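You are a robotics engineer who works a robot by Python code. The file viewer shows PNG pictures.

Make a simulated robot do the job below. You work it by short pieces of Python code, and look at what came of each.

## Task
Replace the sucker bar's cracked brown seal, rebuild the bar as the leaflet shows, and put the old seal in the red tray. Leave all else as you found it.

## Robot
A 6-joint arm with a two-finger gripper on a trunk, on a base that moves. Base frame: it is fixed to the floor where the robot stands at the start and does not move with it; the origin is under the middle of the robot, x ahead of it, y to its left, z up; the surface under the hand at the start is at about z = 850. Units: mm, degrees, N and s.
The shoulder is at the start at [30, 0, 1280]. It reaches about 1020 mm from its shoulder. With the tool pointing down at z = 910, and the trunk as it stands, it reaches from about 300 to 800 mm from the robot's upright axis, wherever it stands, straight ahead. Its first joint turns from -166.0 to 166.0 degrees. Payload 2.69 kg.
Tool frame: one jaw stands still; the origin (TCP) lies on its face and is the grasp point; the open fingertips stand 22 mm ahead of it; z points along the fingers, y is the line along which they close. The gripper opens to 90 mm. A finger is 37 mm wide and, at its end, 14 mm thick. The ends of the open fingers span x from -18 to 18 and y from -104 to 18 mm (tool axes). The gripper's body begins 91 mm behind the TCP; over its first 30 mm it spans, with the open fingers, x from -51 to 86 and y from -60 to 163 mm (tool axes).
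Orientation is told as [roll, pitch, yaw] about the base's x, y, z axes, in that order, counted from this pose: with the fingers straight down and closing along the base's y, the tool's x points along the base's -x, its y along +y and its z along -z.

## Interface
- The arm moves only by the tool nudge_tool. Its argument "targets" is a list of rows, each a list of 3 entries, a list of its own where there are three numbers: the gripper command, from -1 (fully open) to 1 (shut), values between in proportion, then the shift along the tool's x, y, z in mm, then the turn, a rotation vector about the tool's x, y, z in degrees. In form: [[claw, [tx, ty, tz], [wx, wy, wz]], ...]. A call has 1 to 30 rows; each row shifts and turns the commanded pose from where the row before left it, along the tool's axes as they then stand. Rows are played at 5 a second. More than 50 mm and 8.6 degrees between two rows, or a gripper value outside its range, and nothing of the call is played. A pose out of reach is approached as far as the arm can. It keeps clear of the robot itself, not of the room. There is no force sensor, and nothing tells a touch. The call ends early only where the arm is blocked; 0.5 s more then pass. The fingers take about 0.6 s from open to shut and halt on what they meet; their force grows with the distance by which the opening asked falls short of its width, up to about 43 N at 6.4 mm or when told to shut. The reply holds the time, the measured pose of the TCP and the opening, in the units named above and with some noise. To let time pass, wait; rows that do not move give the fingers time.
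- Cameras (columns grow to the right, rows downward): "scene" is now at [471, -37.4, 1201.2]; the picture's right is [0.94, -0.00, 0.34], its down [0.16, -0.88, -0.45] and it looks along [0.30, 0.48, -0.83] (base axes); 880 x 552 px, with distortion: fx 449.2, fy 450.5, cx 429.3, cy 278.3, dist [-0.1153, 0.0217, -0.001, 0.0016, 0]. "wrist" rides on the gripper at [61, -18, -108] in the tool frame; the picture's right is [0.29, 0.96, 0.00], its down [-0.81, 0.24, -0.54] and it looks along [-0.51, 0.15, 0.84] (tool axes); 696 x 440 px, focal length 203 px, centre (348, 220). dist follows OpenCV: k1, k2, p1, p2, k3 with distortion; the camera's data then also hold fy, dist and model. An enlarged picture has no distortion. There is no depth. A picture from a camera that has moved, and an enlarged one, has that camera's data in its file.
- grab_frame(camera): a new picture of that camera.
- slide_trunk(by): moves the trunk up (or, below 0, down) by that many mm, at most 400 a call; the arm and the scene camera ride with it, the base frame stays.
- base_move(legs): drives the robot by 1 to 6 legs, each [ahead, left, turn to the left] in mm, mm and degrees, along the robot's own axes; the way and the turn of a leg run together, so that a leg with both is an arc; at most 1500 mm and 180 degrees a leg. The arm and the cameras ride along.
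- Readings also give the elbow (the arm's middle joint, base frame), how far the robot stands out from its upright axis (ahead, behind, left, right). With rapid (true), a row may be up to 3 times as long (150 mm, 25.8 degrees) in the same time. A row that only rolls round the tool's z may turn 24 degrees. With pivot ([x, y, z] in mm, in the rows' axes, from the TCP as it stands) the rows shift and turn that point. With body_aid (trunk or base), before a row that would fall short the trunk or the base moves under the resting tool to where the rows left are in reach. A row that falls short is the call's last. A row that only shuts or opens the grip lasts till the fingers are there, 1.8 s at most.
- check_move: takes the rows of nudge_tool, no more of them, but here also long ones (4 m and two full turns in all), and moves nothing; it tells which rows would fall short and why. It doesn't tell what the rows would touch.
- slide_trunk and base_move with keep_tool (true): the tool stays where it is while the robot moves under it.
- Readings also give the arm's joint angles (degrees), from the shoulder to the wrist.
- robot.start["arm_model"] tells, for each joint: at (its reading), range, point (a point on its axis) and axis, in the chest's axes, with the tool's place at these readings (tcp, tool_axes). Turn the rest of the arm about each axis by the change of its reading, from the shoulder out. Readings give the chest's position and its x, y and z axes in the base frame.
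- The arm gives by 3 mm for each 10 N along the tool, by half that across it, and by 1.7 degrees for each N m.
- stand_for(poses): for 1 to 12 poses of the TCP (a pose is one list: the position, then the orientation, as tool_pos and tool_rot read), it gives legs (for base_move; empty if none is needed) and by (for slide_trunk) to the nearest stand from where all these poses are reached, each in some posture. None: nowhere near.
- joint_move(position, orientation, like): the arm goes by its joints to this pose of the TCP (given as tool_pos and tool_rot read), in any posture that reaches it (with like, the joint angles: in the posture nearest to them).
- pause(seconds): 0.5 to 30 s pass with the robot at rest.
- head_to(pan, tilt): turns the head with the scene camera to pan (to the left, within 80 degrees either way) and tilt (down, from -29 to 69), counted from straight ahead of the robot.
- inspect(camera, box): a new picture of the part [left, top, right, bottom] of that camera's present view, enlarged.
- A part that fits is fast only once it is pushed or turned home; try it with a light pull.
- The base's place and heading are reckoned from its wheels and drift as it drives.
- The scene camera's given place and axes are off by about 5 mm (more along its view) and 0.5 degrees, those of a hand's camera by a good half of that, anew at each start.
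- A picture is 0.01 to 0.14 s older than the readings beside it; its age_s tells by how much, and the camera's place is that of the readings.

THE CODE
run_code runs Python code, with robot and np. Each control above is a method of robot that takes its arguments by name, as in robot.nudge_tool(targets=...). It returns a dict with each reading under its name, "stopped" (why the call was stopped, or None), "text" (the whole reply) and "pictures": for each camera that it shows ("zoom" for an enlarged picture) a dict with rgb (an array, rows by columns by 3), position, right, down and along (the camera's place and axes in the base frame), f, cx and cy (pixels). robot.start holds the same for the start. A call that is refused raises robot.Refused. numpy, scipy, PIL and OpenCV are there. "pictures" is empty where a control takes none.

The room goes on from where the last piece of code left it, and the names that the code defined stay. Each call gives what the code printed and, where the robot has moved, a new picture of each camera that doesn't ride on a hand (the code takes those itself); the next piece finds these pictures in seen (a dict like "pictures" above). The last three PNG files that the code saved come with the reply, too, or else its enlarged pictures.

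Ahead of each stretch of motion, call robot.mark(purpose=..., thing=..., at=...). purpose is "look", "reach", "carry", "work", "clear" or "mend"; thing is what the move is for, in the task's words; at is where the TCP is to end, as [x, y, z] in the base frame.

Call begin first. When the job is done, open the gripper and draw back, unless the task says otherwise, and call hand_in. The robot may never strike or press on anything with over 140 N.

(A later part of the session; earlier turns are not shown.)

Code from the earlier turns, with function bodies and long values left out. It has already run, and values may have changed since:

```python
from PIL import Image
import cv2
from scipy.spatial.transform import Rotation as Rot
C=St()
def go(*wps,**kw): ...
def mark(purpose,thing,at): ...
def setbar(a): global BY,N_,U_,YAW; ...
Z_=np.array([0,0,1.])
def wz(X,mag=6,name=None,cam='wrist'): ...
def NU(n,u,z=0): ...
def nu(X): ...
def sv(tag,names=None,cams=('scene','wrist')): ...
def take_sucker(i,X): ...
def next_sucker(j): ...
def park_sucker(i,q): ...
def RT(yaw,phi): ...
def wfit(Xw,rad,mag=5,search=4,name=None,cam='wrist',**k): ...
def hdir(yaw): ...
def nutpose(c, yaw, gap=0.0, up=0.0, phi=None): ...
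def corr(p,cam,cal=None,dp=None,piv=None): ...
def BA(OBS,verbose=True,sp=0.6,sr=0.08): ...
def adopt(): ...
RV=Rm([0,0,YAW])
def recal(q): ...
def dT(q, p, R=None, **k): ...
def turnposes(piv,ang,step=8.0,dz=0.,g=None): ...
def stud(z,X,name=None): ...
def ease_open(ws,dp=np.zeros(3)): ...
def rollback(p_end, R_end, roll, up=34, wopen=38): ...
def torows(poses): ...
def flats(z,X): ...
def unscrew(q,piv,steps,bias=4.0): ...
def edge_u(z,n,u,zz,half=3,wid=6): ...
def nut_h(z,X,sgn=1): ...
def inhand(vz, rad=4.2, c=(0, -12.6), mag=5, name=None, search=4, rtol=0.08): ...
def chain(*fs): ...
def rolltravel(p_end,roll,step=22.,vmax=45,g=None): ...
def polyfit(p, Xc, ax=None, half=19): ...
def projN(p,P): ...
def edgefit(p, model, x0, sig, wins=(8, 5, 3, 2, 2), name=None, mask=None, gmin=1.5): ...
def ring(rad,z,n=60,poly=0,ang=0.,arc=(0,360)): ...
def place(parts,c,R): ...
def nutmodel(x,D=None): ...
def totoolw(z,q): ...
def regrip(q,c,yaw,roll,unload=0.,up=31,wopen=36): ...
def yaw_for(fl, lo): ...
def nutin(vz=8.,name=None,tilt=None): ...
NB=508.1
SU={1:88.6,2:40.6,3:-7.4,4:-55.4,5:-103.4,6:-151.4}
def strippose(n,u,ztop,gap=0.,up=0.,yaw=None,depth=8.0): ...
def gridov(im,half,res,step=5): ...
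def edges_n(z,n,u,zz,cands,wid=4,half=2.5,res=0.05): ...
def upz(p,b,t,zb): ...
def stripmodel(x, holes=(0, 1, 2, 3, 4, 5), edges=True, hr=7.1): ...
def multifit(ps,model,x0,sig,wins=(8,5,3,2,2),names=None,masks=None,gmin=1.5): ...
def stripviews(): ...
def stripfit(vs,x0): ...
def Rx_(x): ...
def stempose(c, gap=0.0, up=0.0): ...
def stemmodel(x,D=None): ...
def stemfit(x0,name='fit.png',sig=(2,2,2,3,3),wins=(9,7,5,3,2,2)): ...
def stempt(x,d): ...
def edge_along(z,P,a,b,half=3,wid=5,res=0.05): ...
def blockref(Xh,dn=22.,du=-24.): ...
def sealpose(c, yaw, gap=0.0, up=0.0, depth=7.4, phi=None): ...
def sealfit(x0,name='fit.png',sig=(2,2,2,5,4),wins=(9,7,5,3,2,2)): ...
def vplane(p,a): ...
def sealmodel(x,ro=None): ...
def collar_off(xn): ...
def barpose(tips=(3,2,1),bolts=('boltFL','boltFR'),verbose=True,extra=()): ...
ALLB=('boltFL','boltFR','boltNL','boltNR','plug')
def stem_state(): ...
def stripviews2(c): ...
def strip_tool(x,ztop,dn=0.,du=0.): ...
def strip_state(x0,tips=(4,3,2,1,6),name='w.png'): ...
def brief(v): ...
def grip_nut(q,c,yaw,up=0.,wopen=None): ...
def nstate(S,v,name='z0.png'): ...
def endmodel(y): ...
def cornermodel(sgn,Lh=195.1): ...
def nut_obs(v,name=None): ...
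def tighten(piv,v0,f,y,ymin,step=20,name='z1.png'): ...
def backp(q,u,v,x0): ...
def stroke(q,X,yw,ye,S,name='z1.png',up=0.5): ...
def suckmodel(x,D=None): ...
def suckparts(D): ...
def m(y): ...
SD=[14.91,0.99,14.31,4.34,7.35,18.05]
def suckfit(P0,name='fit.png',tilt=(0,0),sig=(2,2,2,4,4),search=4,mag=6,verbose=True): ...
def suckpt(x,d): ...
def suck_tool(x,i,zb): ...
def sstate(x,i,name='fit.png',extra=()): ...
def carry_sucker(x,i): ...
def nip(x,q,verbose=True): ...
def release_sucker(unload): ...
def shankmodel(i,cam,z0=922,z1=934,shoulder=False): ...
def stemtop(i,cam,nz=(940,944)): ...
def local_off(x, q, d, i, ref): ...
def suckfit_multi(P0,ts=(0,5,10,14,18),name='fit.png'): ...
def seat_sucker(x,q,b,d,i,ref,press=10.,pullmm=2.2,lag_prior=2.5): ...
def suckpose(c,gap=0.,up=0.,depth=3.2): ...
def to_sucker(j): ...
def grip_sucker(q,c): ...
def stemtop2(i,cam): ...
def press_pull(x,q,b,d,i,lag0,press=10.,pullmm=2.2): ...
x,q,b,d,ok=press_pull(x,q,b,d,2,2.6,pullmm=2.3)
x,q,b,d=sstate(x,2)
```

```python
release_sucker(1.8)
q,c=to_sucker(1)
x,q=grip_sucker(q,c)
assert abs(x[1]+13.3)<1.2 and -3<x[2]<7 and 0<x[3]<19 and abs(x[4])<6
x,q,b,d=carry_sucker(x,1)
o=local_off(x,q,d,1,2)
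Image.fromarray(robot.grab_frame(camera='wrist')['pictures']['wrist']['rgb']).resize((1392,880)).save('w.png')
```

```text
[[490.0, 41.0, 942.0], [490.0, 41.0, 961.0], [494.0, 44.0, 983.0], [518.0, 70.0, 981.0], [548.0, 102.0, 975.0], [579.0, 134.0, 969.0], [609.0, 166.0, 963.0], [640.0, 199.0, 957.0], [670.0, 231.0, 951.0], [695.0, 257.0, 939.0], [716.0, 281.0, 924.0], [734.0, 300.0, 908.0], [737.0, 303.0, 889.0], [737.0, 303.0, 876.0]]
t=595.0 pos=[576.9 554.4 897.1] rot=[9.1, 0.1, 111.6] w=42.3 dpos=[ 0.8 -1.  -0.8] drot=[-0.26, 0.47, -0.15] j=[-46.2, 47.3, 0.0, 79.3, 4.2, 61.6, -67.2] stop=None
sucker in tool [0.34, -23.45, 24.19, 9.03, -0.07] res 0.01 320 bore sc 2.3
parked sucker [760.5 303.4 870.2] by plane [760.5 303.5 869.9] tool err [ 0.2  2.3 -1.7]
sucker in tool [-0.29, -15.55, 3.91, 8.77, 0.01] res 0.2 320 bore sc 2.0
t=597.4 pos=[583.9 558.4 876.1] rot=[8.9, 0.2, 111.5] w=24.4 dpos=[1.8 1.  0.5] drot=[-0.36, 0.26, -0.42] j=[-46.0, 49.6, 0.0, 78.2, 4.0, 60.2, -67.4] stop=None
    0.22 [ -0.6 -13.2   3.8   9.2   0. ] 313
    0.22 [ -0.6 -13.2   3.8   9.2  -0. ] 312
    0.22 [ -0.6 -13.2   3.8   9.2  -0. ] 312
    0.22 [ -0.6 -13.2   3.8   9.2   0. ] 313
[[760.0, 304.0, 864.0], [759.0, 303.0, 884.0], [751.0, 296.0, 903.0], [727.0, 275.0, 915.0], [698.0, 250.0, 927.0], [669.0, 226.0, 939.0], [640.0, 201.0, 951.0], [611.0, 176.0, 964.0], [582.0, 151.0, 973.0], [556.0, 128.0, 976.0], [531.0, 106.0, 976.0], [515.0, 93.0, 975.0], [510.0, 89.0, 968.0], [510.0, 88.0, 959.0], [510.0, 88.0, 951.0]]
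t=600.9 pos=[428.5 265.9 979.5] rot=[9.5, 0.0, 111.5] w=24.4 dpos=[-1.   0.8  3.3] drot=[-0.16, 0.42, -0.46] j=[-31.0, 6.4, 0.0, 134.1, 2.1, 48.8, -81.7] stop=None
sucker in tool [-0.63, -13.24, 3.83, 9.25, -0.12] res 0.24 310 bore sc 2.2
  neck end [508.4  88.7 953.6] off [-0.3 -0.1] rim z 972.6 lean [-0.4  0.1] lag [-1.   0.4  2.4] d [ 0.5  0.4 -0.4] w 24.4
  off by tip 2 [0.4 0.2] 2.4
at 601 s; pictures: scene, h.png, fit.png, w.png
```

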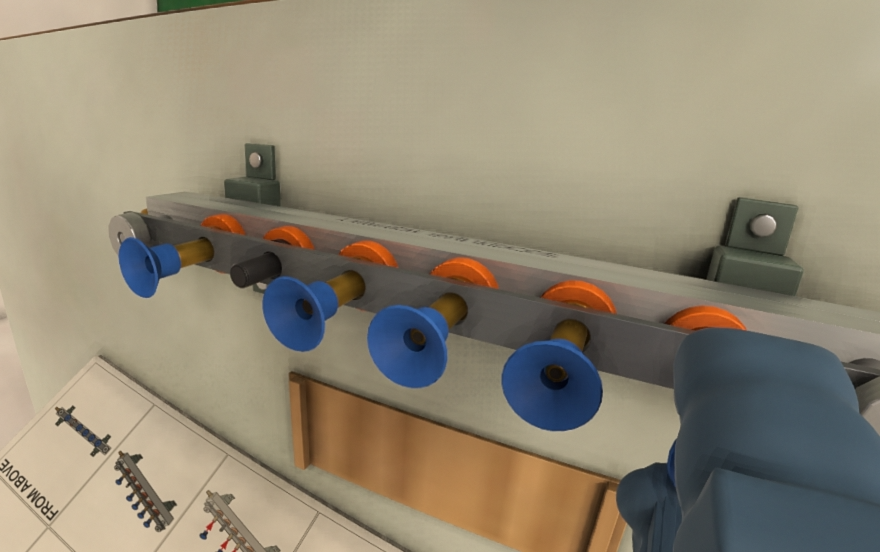

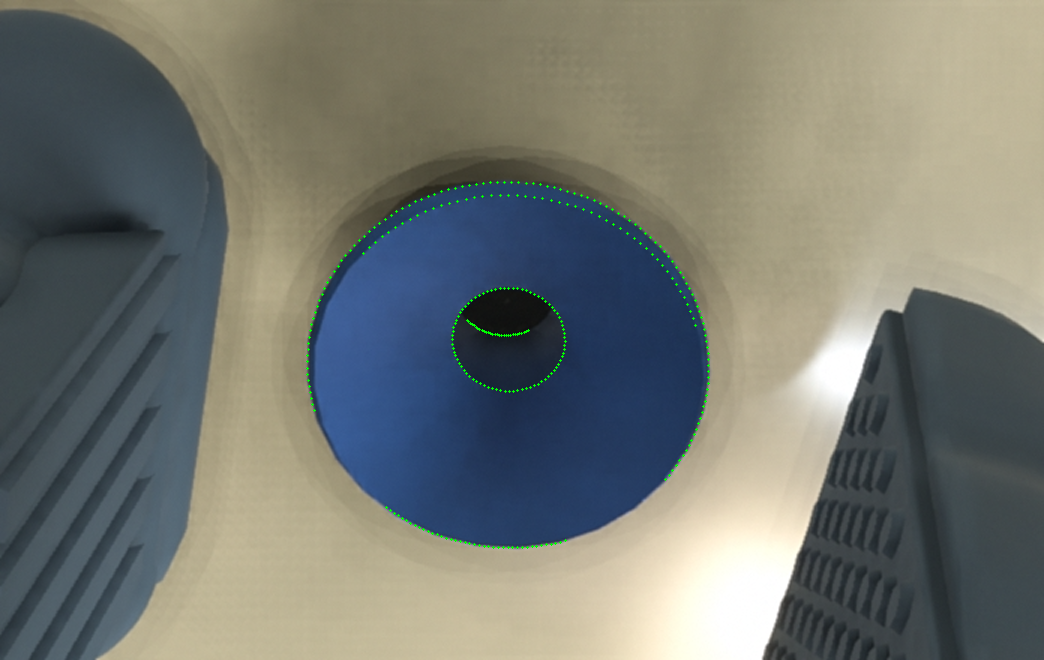

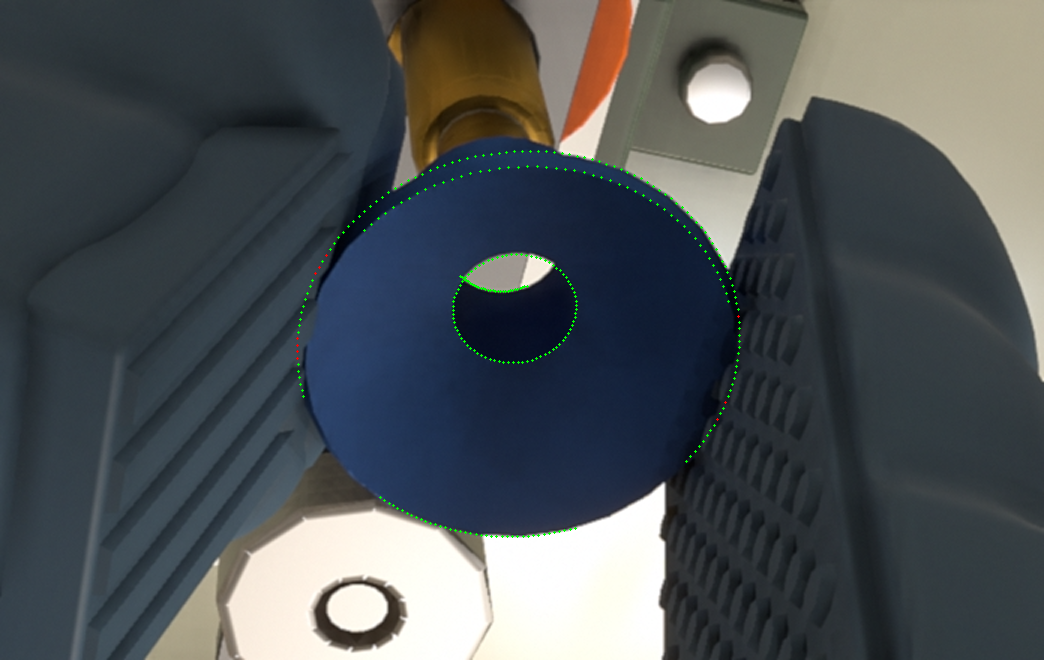

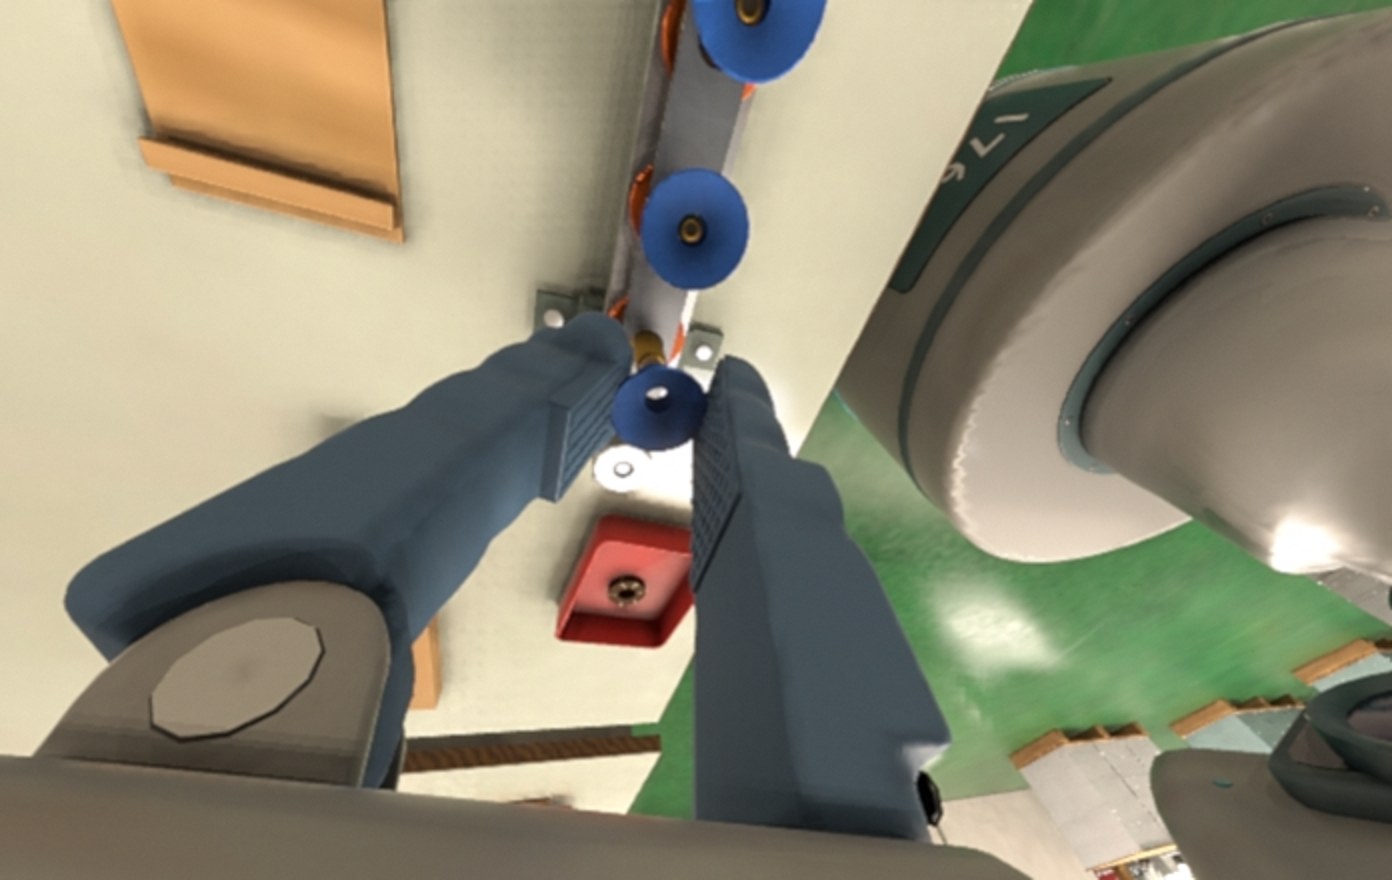

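```python
x,q,b,d,ok=seat_sucker(x,q,b,d,1,None,pullmm=2.4,lag_prior=2.5);print(ok)
```

```text
sucker in tool [-0.71, -13.21, 4.01, 9.36, -0.23] res 0.24 314 bore sc 2.1
  neck end [508.8  87.6 950.3] off [-0.7  1. ] rim z 969.3 lean [-0.3  0.3] lag [-0.5 -0.8  2.6] d [-0.1 -0.3 -0.1] w 24.4
sucker in tool [-0.74, -13.2, 4.07, 9.34, -0.28] res 0.24 312 bore sc 2.1
  neck end [507.1  87.9 947. ] off [1.  0.7] rim z 966.0 lean [-0.1  0.4] lag [-1.9 -1.1  4.3] d [0.5 1.4 0.4] w 24.4
NOT ENTERED
False
at 602 s; pictures: scene, z0.png
```

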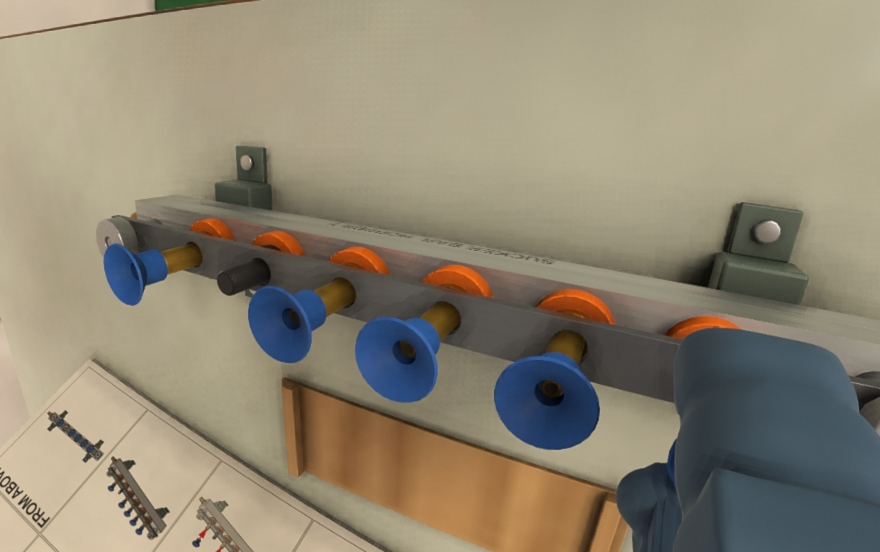

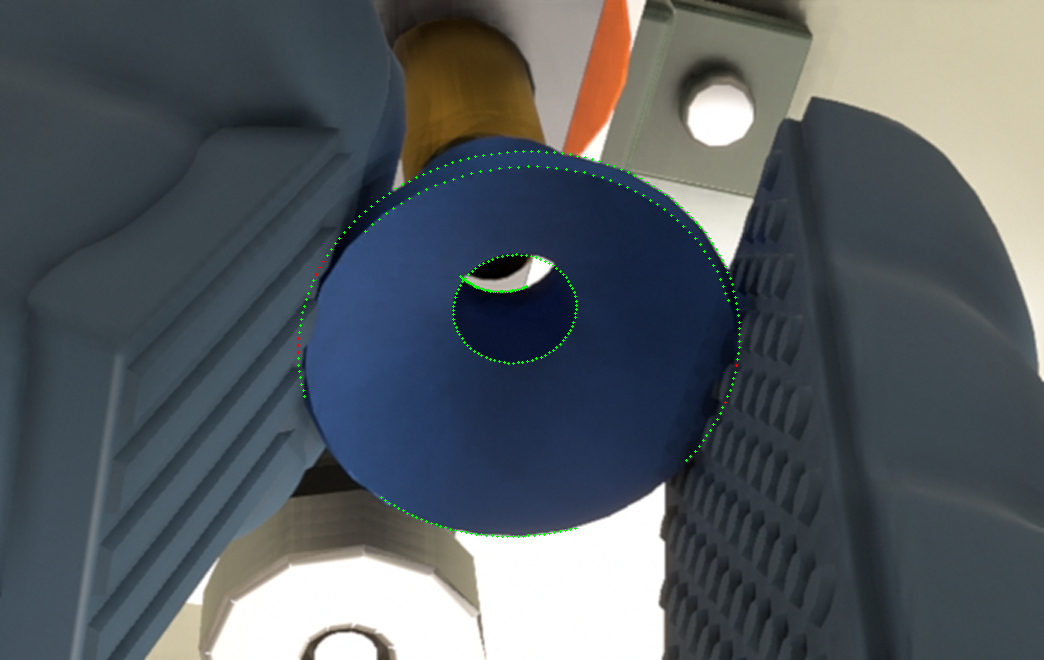

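```python
go(dict(p=C.p+N_*0.8+U_*0.5-Z_*0.6,v=2),quiet=True)
x,q,b,d=sstate(x,1)
```

```text
sucker in tool [-0.73, -13.21, 4.02, 9.34, -0.26] res 0.23 311 bore sc 2.2
  neck end [507.5  88.5 945.3] off [0.6 0.1] rim z 964.3 lean [-0.2  0.3] lag [-2.3 -1.   3.2] d [0.2 0.6 0.2] w 24.4
at 603 s; pictures: scene, fit.png
```

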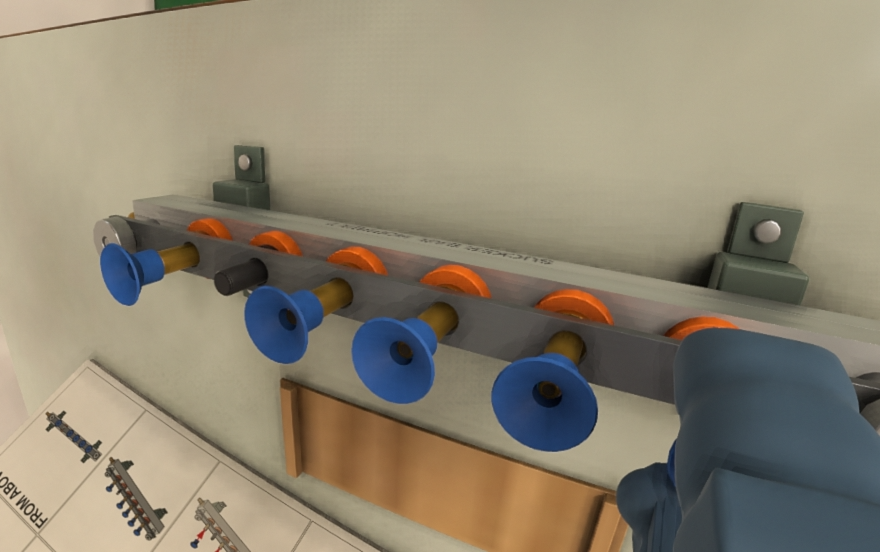

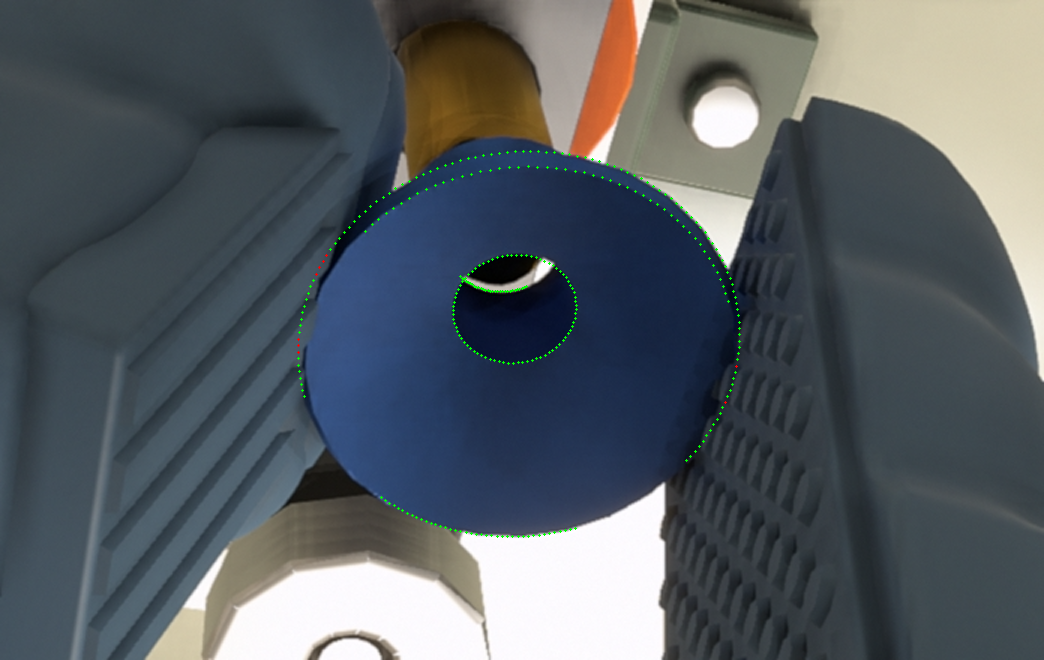

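```python
x,q,b,d,ok=press_pull(x,q,b,d,1,2.7,pullmm=2.4);print(ok)
```

```text
sucker in tool [-0.71, -13.11, 3.99, 9.5, -0.16] res 0.25 309 bore sc 2.5
  neck end [508.5  89.  938.3] off [-0.4 -0.4] rim z 957.3 lean [0.1 0.2] lag [-1.6 -0.5 11.7] d [1.9 1.7 0. ] w 24.4
  nipple depth under rim 10.04 r 1.88 sc 2.8
sucker in tool [-0.68, -13.19, 3.92, 9.5, -0.11] res 0.25 311 bore sc 2.6
  neck end [509.2  88.5 939.1] off [-1.1  0.1] rim z 958.1 lean [-0.6  0.1] lag [-0.7 -0.9  1.2] d [-0.3  0.1  0.1] w 24.4
  nipple depth under rim 10.04 r 1.88 sc 2.8
pull mm 1.5 rose 0.9
True
at 605 s; pictures: scene, z1.png, fit.png
```

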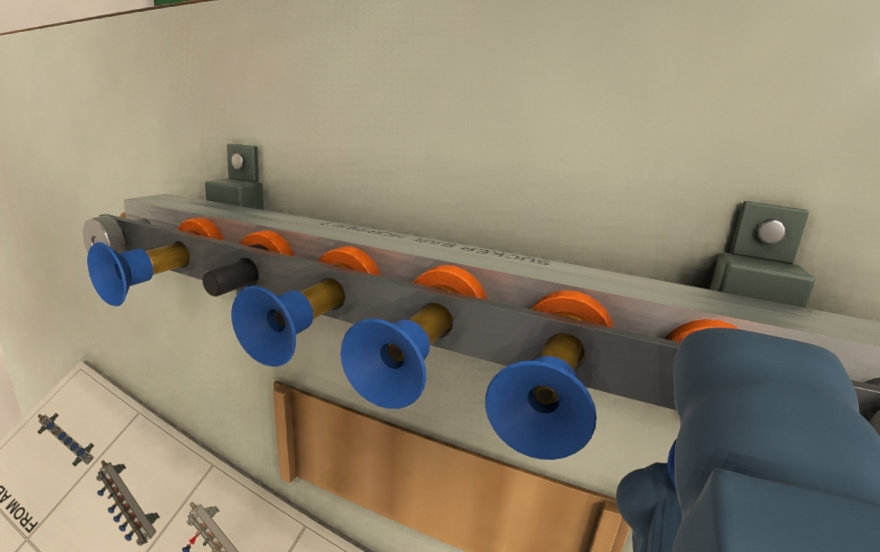

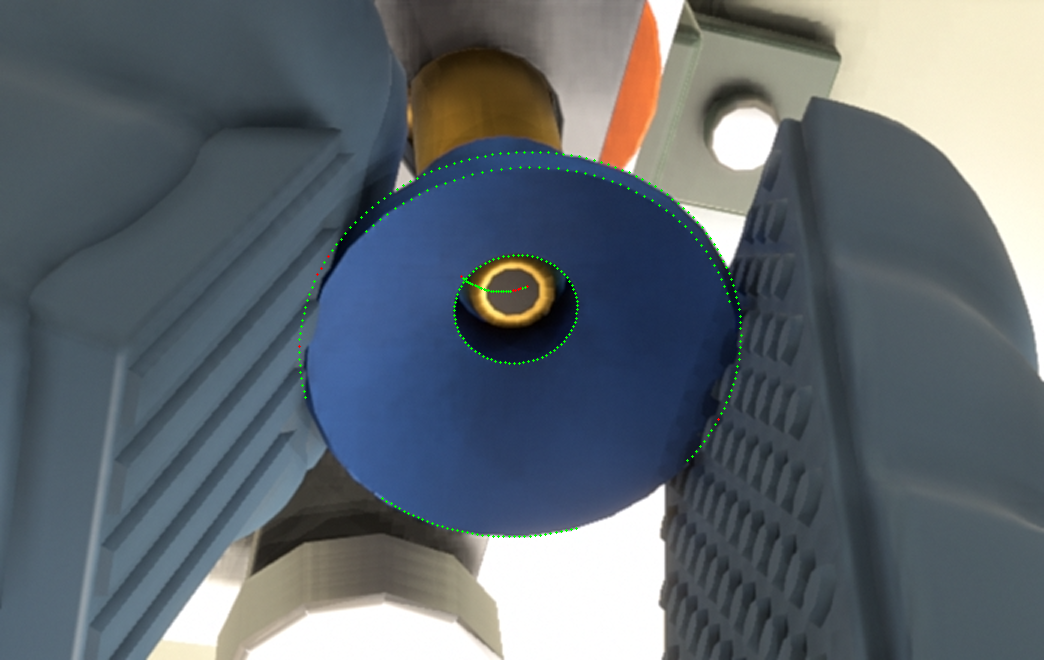

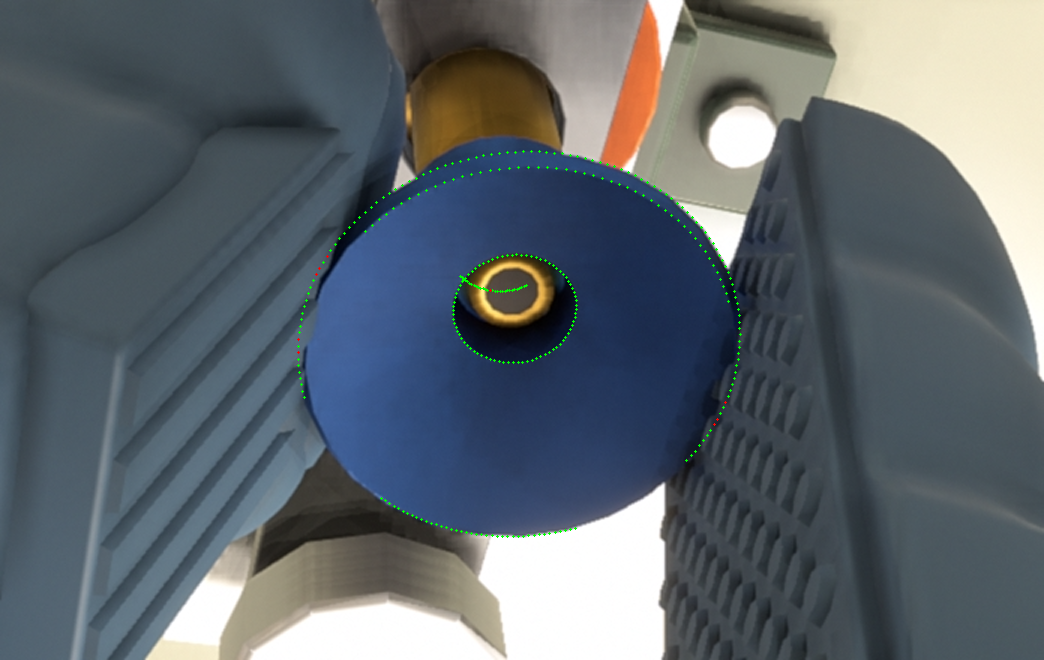

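```python
go(dict(p=C.p+Z_*0.6,v=2),quiet=True)
x,q,b,d=sstate(x,1);n2=nip(x,q)
if abs(n2-10.04)<0.25 and b[2]<940:
    release_sucker(2.0)
    p0=C.p.copy();pe=NU(500,40,1110)
    mark('clear','sucker bar',pe)
    go(dict(p=p0-N_*3.5+Z_*2,w=38,v=5,b=2),dict(p=p0-N_*3.5+Z_*50,w=48,v=24,b=16),dict(p=pe,R=RT(YAW,-9),g=-1.0,v=35))
    Image.fromarray(robot.grab_frame(camera='wrist')['pictures']['wrist']['rgb']).resize((1392,880)).save('w.png')
```

```text
sucker in tool [-0.66, -13.21, 3.87, 9.48, -0.04] res 0.24 309 bore sc 2.6
  neck end [509.2  88.5 939.2] off [-1.1  0.1] rim z 958.2 lean [-0.5 -0. ] lag [-0.8 -0.9  0.7] d [-0.2  0.   0.1] w 24.4
  nipple depth under rim 10.03 r 1.88 sc 2.8
t=608.2 pos=[ 451.8  223.3 1113.2] rot=[9.1, 0.2, 111.2] w=90.0 dpos=[1.9 1.4 3.2] drot=[-0.22, 0.02, -0.48] j=[-23.2, -5.2, 0.0, 122.9, 0.3, 71.4, -87.8] stop=None
at 608 s; pictures: scene, fit.png, w.png
```

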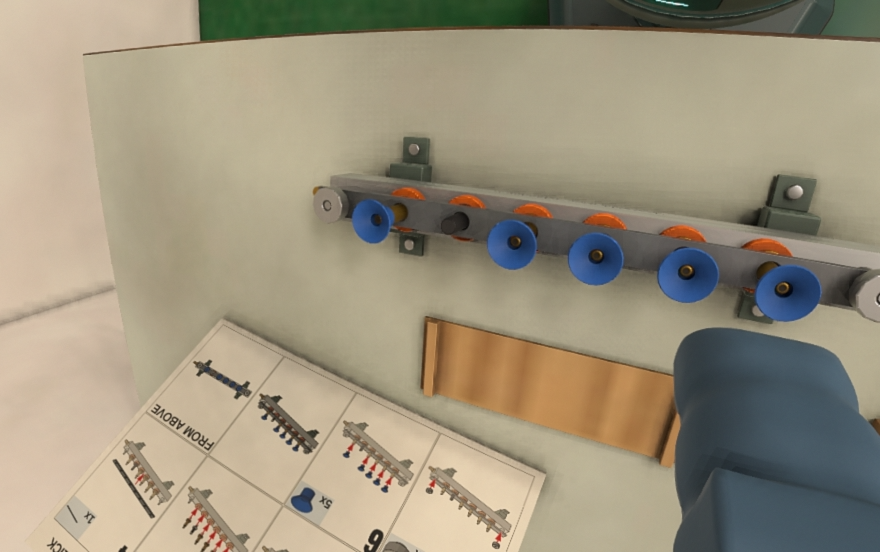

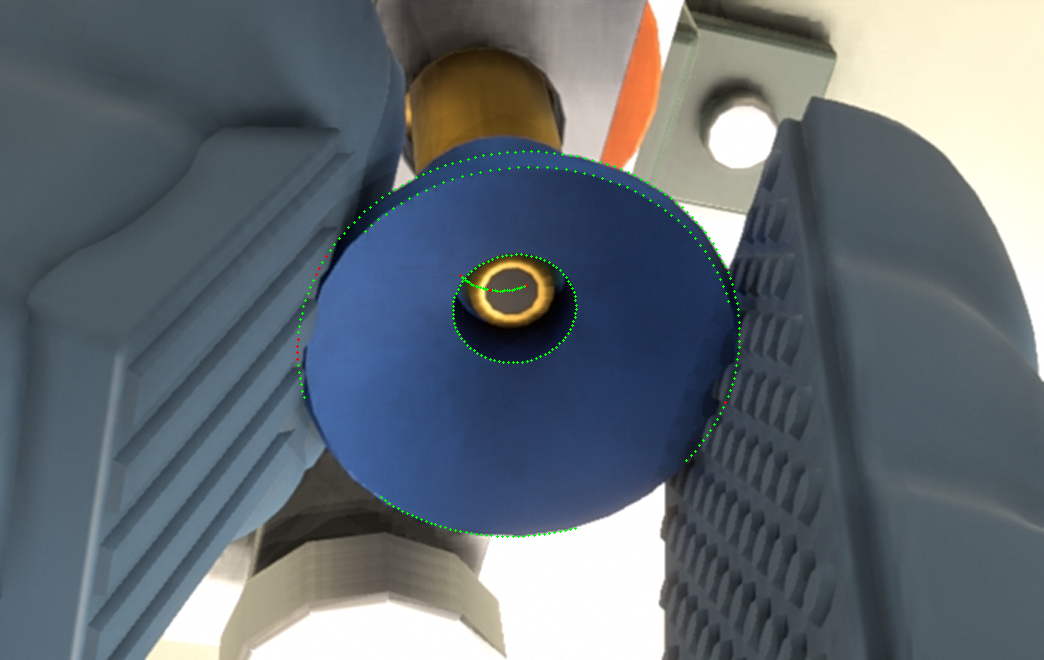

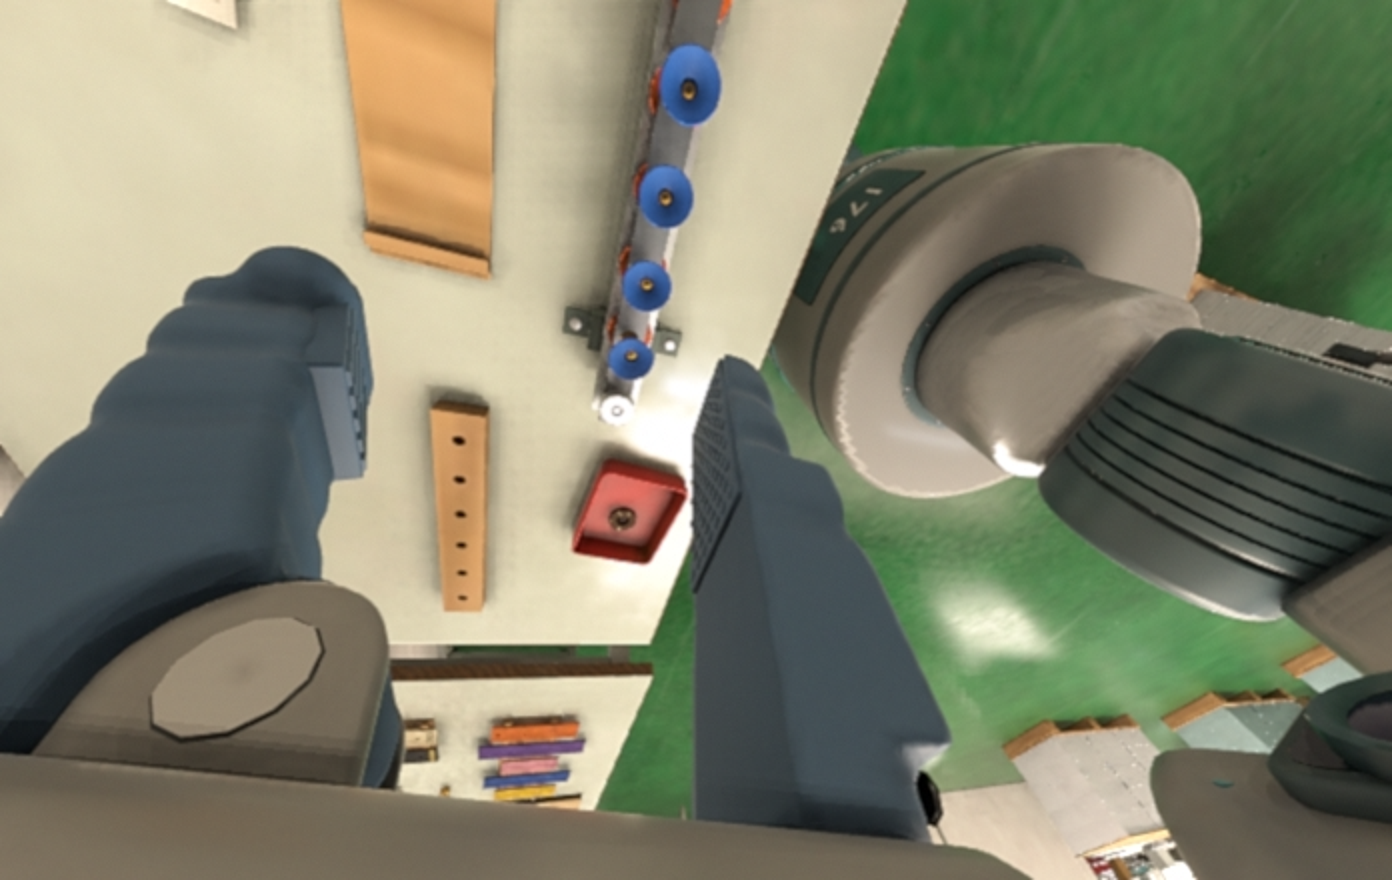

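```python
ims=[robot.inspect(camera='scene',box=bx)['pictures']['zoom']['rgb'] for bx in ([300,130,560,293],[540,170,880,383],[150,320,340,440])]
ims.append(wz(NU(465,329,860),5)['rgb'])
ims=[cv2.resize(i,(700,440),interpolation=cv2.INTER_AREA) for i in ims]
ims[2]=ims[2][::-1,::-1]
Image.fromarray(np.vstack([np.hstack(ims[:2]),np.hstack(ims[2:])])).save('end.png')
d=barpose(tips=(),bolts=ALLB)
for i in (4,3,2,1):
    z=wz(NU(NB,SU[i],955),6)
    def m(y): return place([ring(SD[0],SD[1],120),ring(SD[3],SD[4],80)],y[:3],RV@Rot.from_rotvec([y[3],y[4],0],degrees=True).as_matrix())
    y,e,n=edgefit(z,m,[*(NU(NB,SU[i],958)+d),0,0],[1,1,1,2,2],wins=(6,4,3,2),gmin=.8);print(i,nu(y[:3]-d),np.round(y[3:],1),round(e,2))
```

```text
landmark offset [1.  0.1 0.1] 2
4 [508.3 -55.4 955.9] [0.2 2.2] 0.26
3 [508.3  -6.9 956.3] [1.3 3.6] 0.27
2 [508.1  41.4 956.2] [3.2 2.4] 0.22
1 [508.3  89.4 957.4] [3.2 2.9] 0.24
at 608 s; pictures: end.png
```

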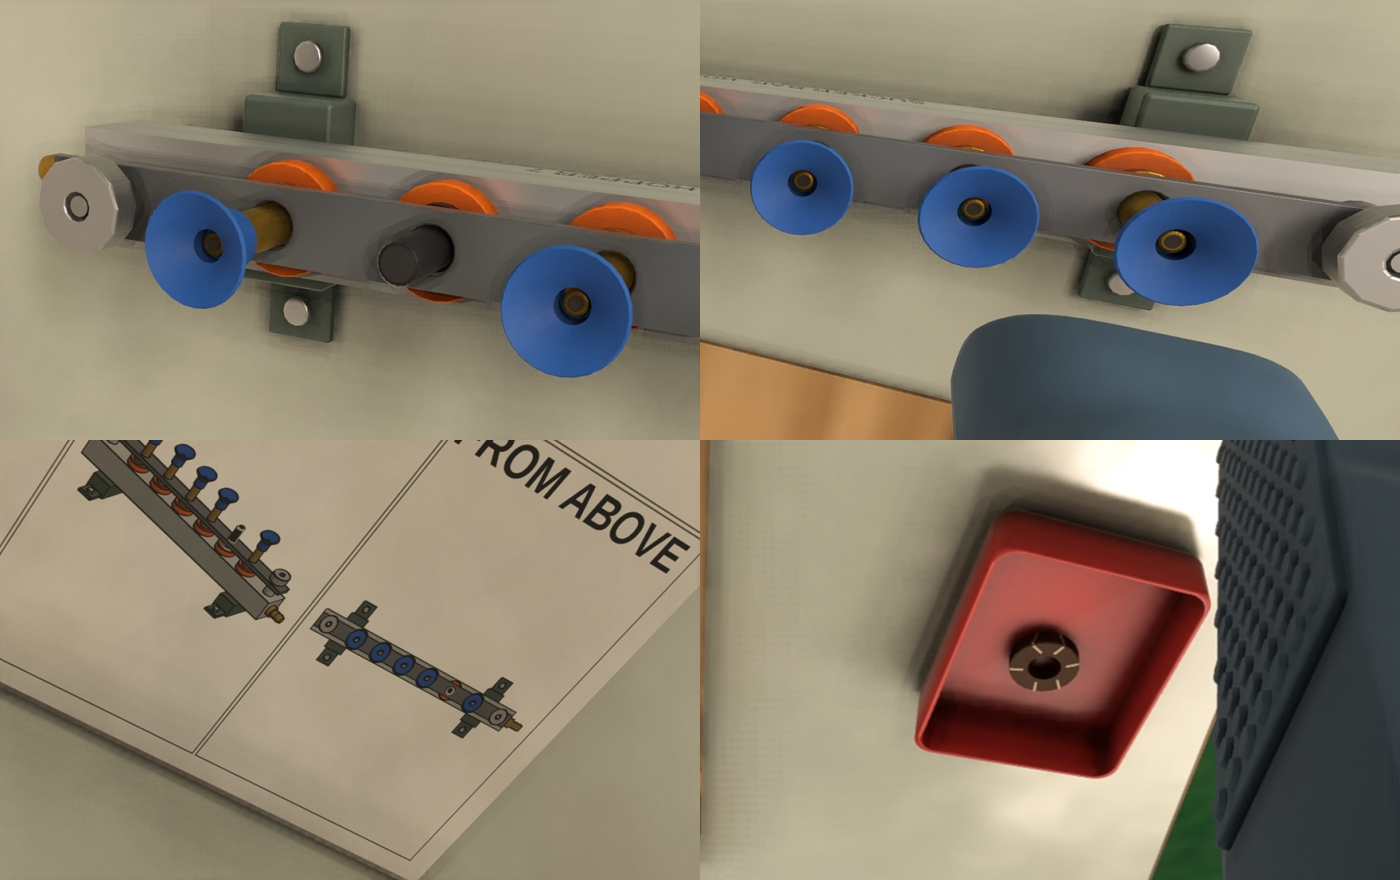

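Request:
hand_in()

```text
Handed in.
```

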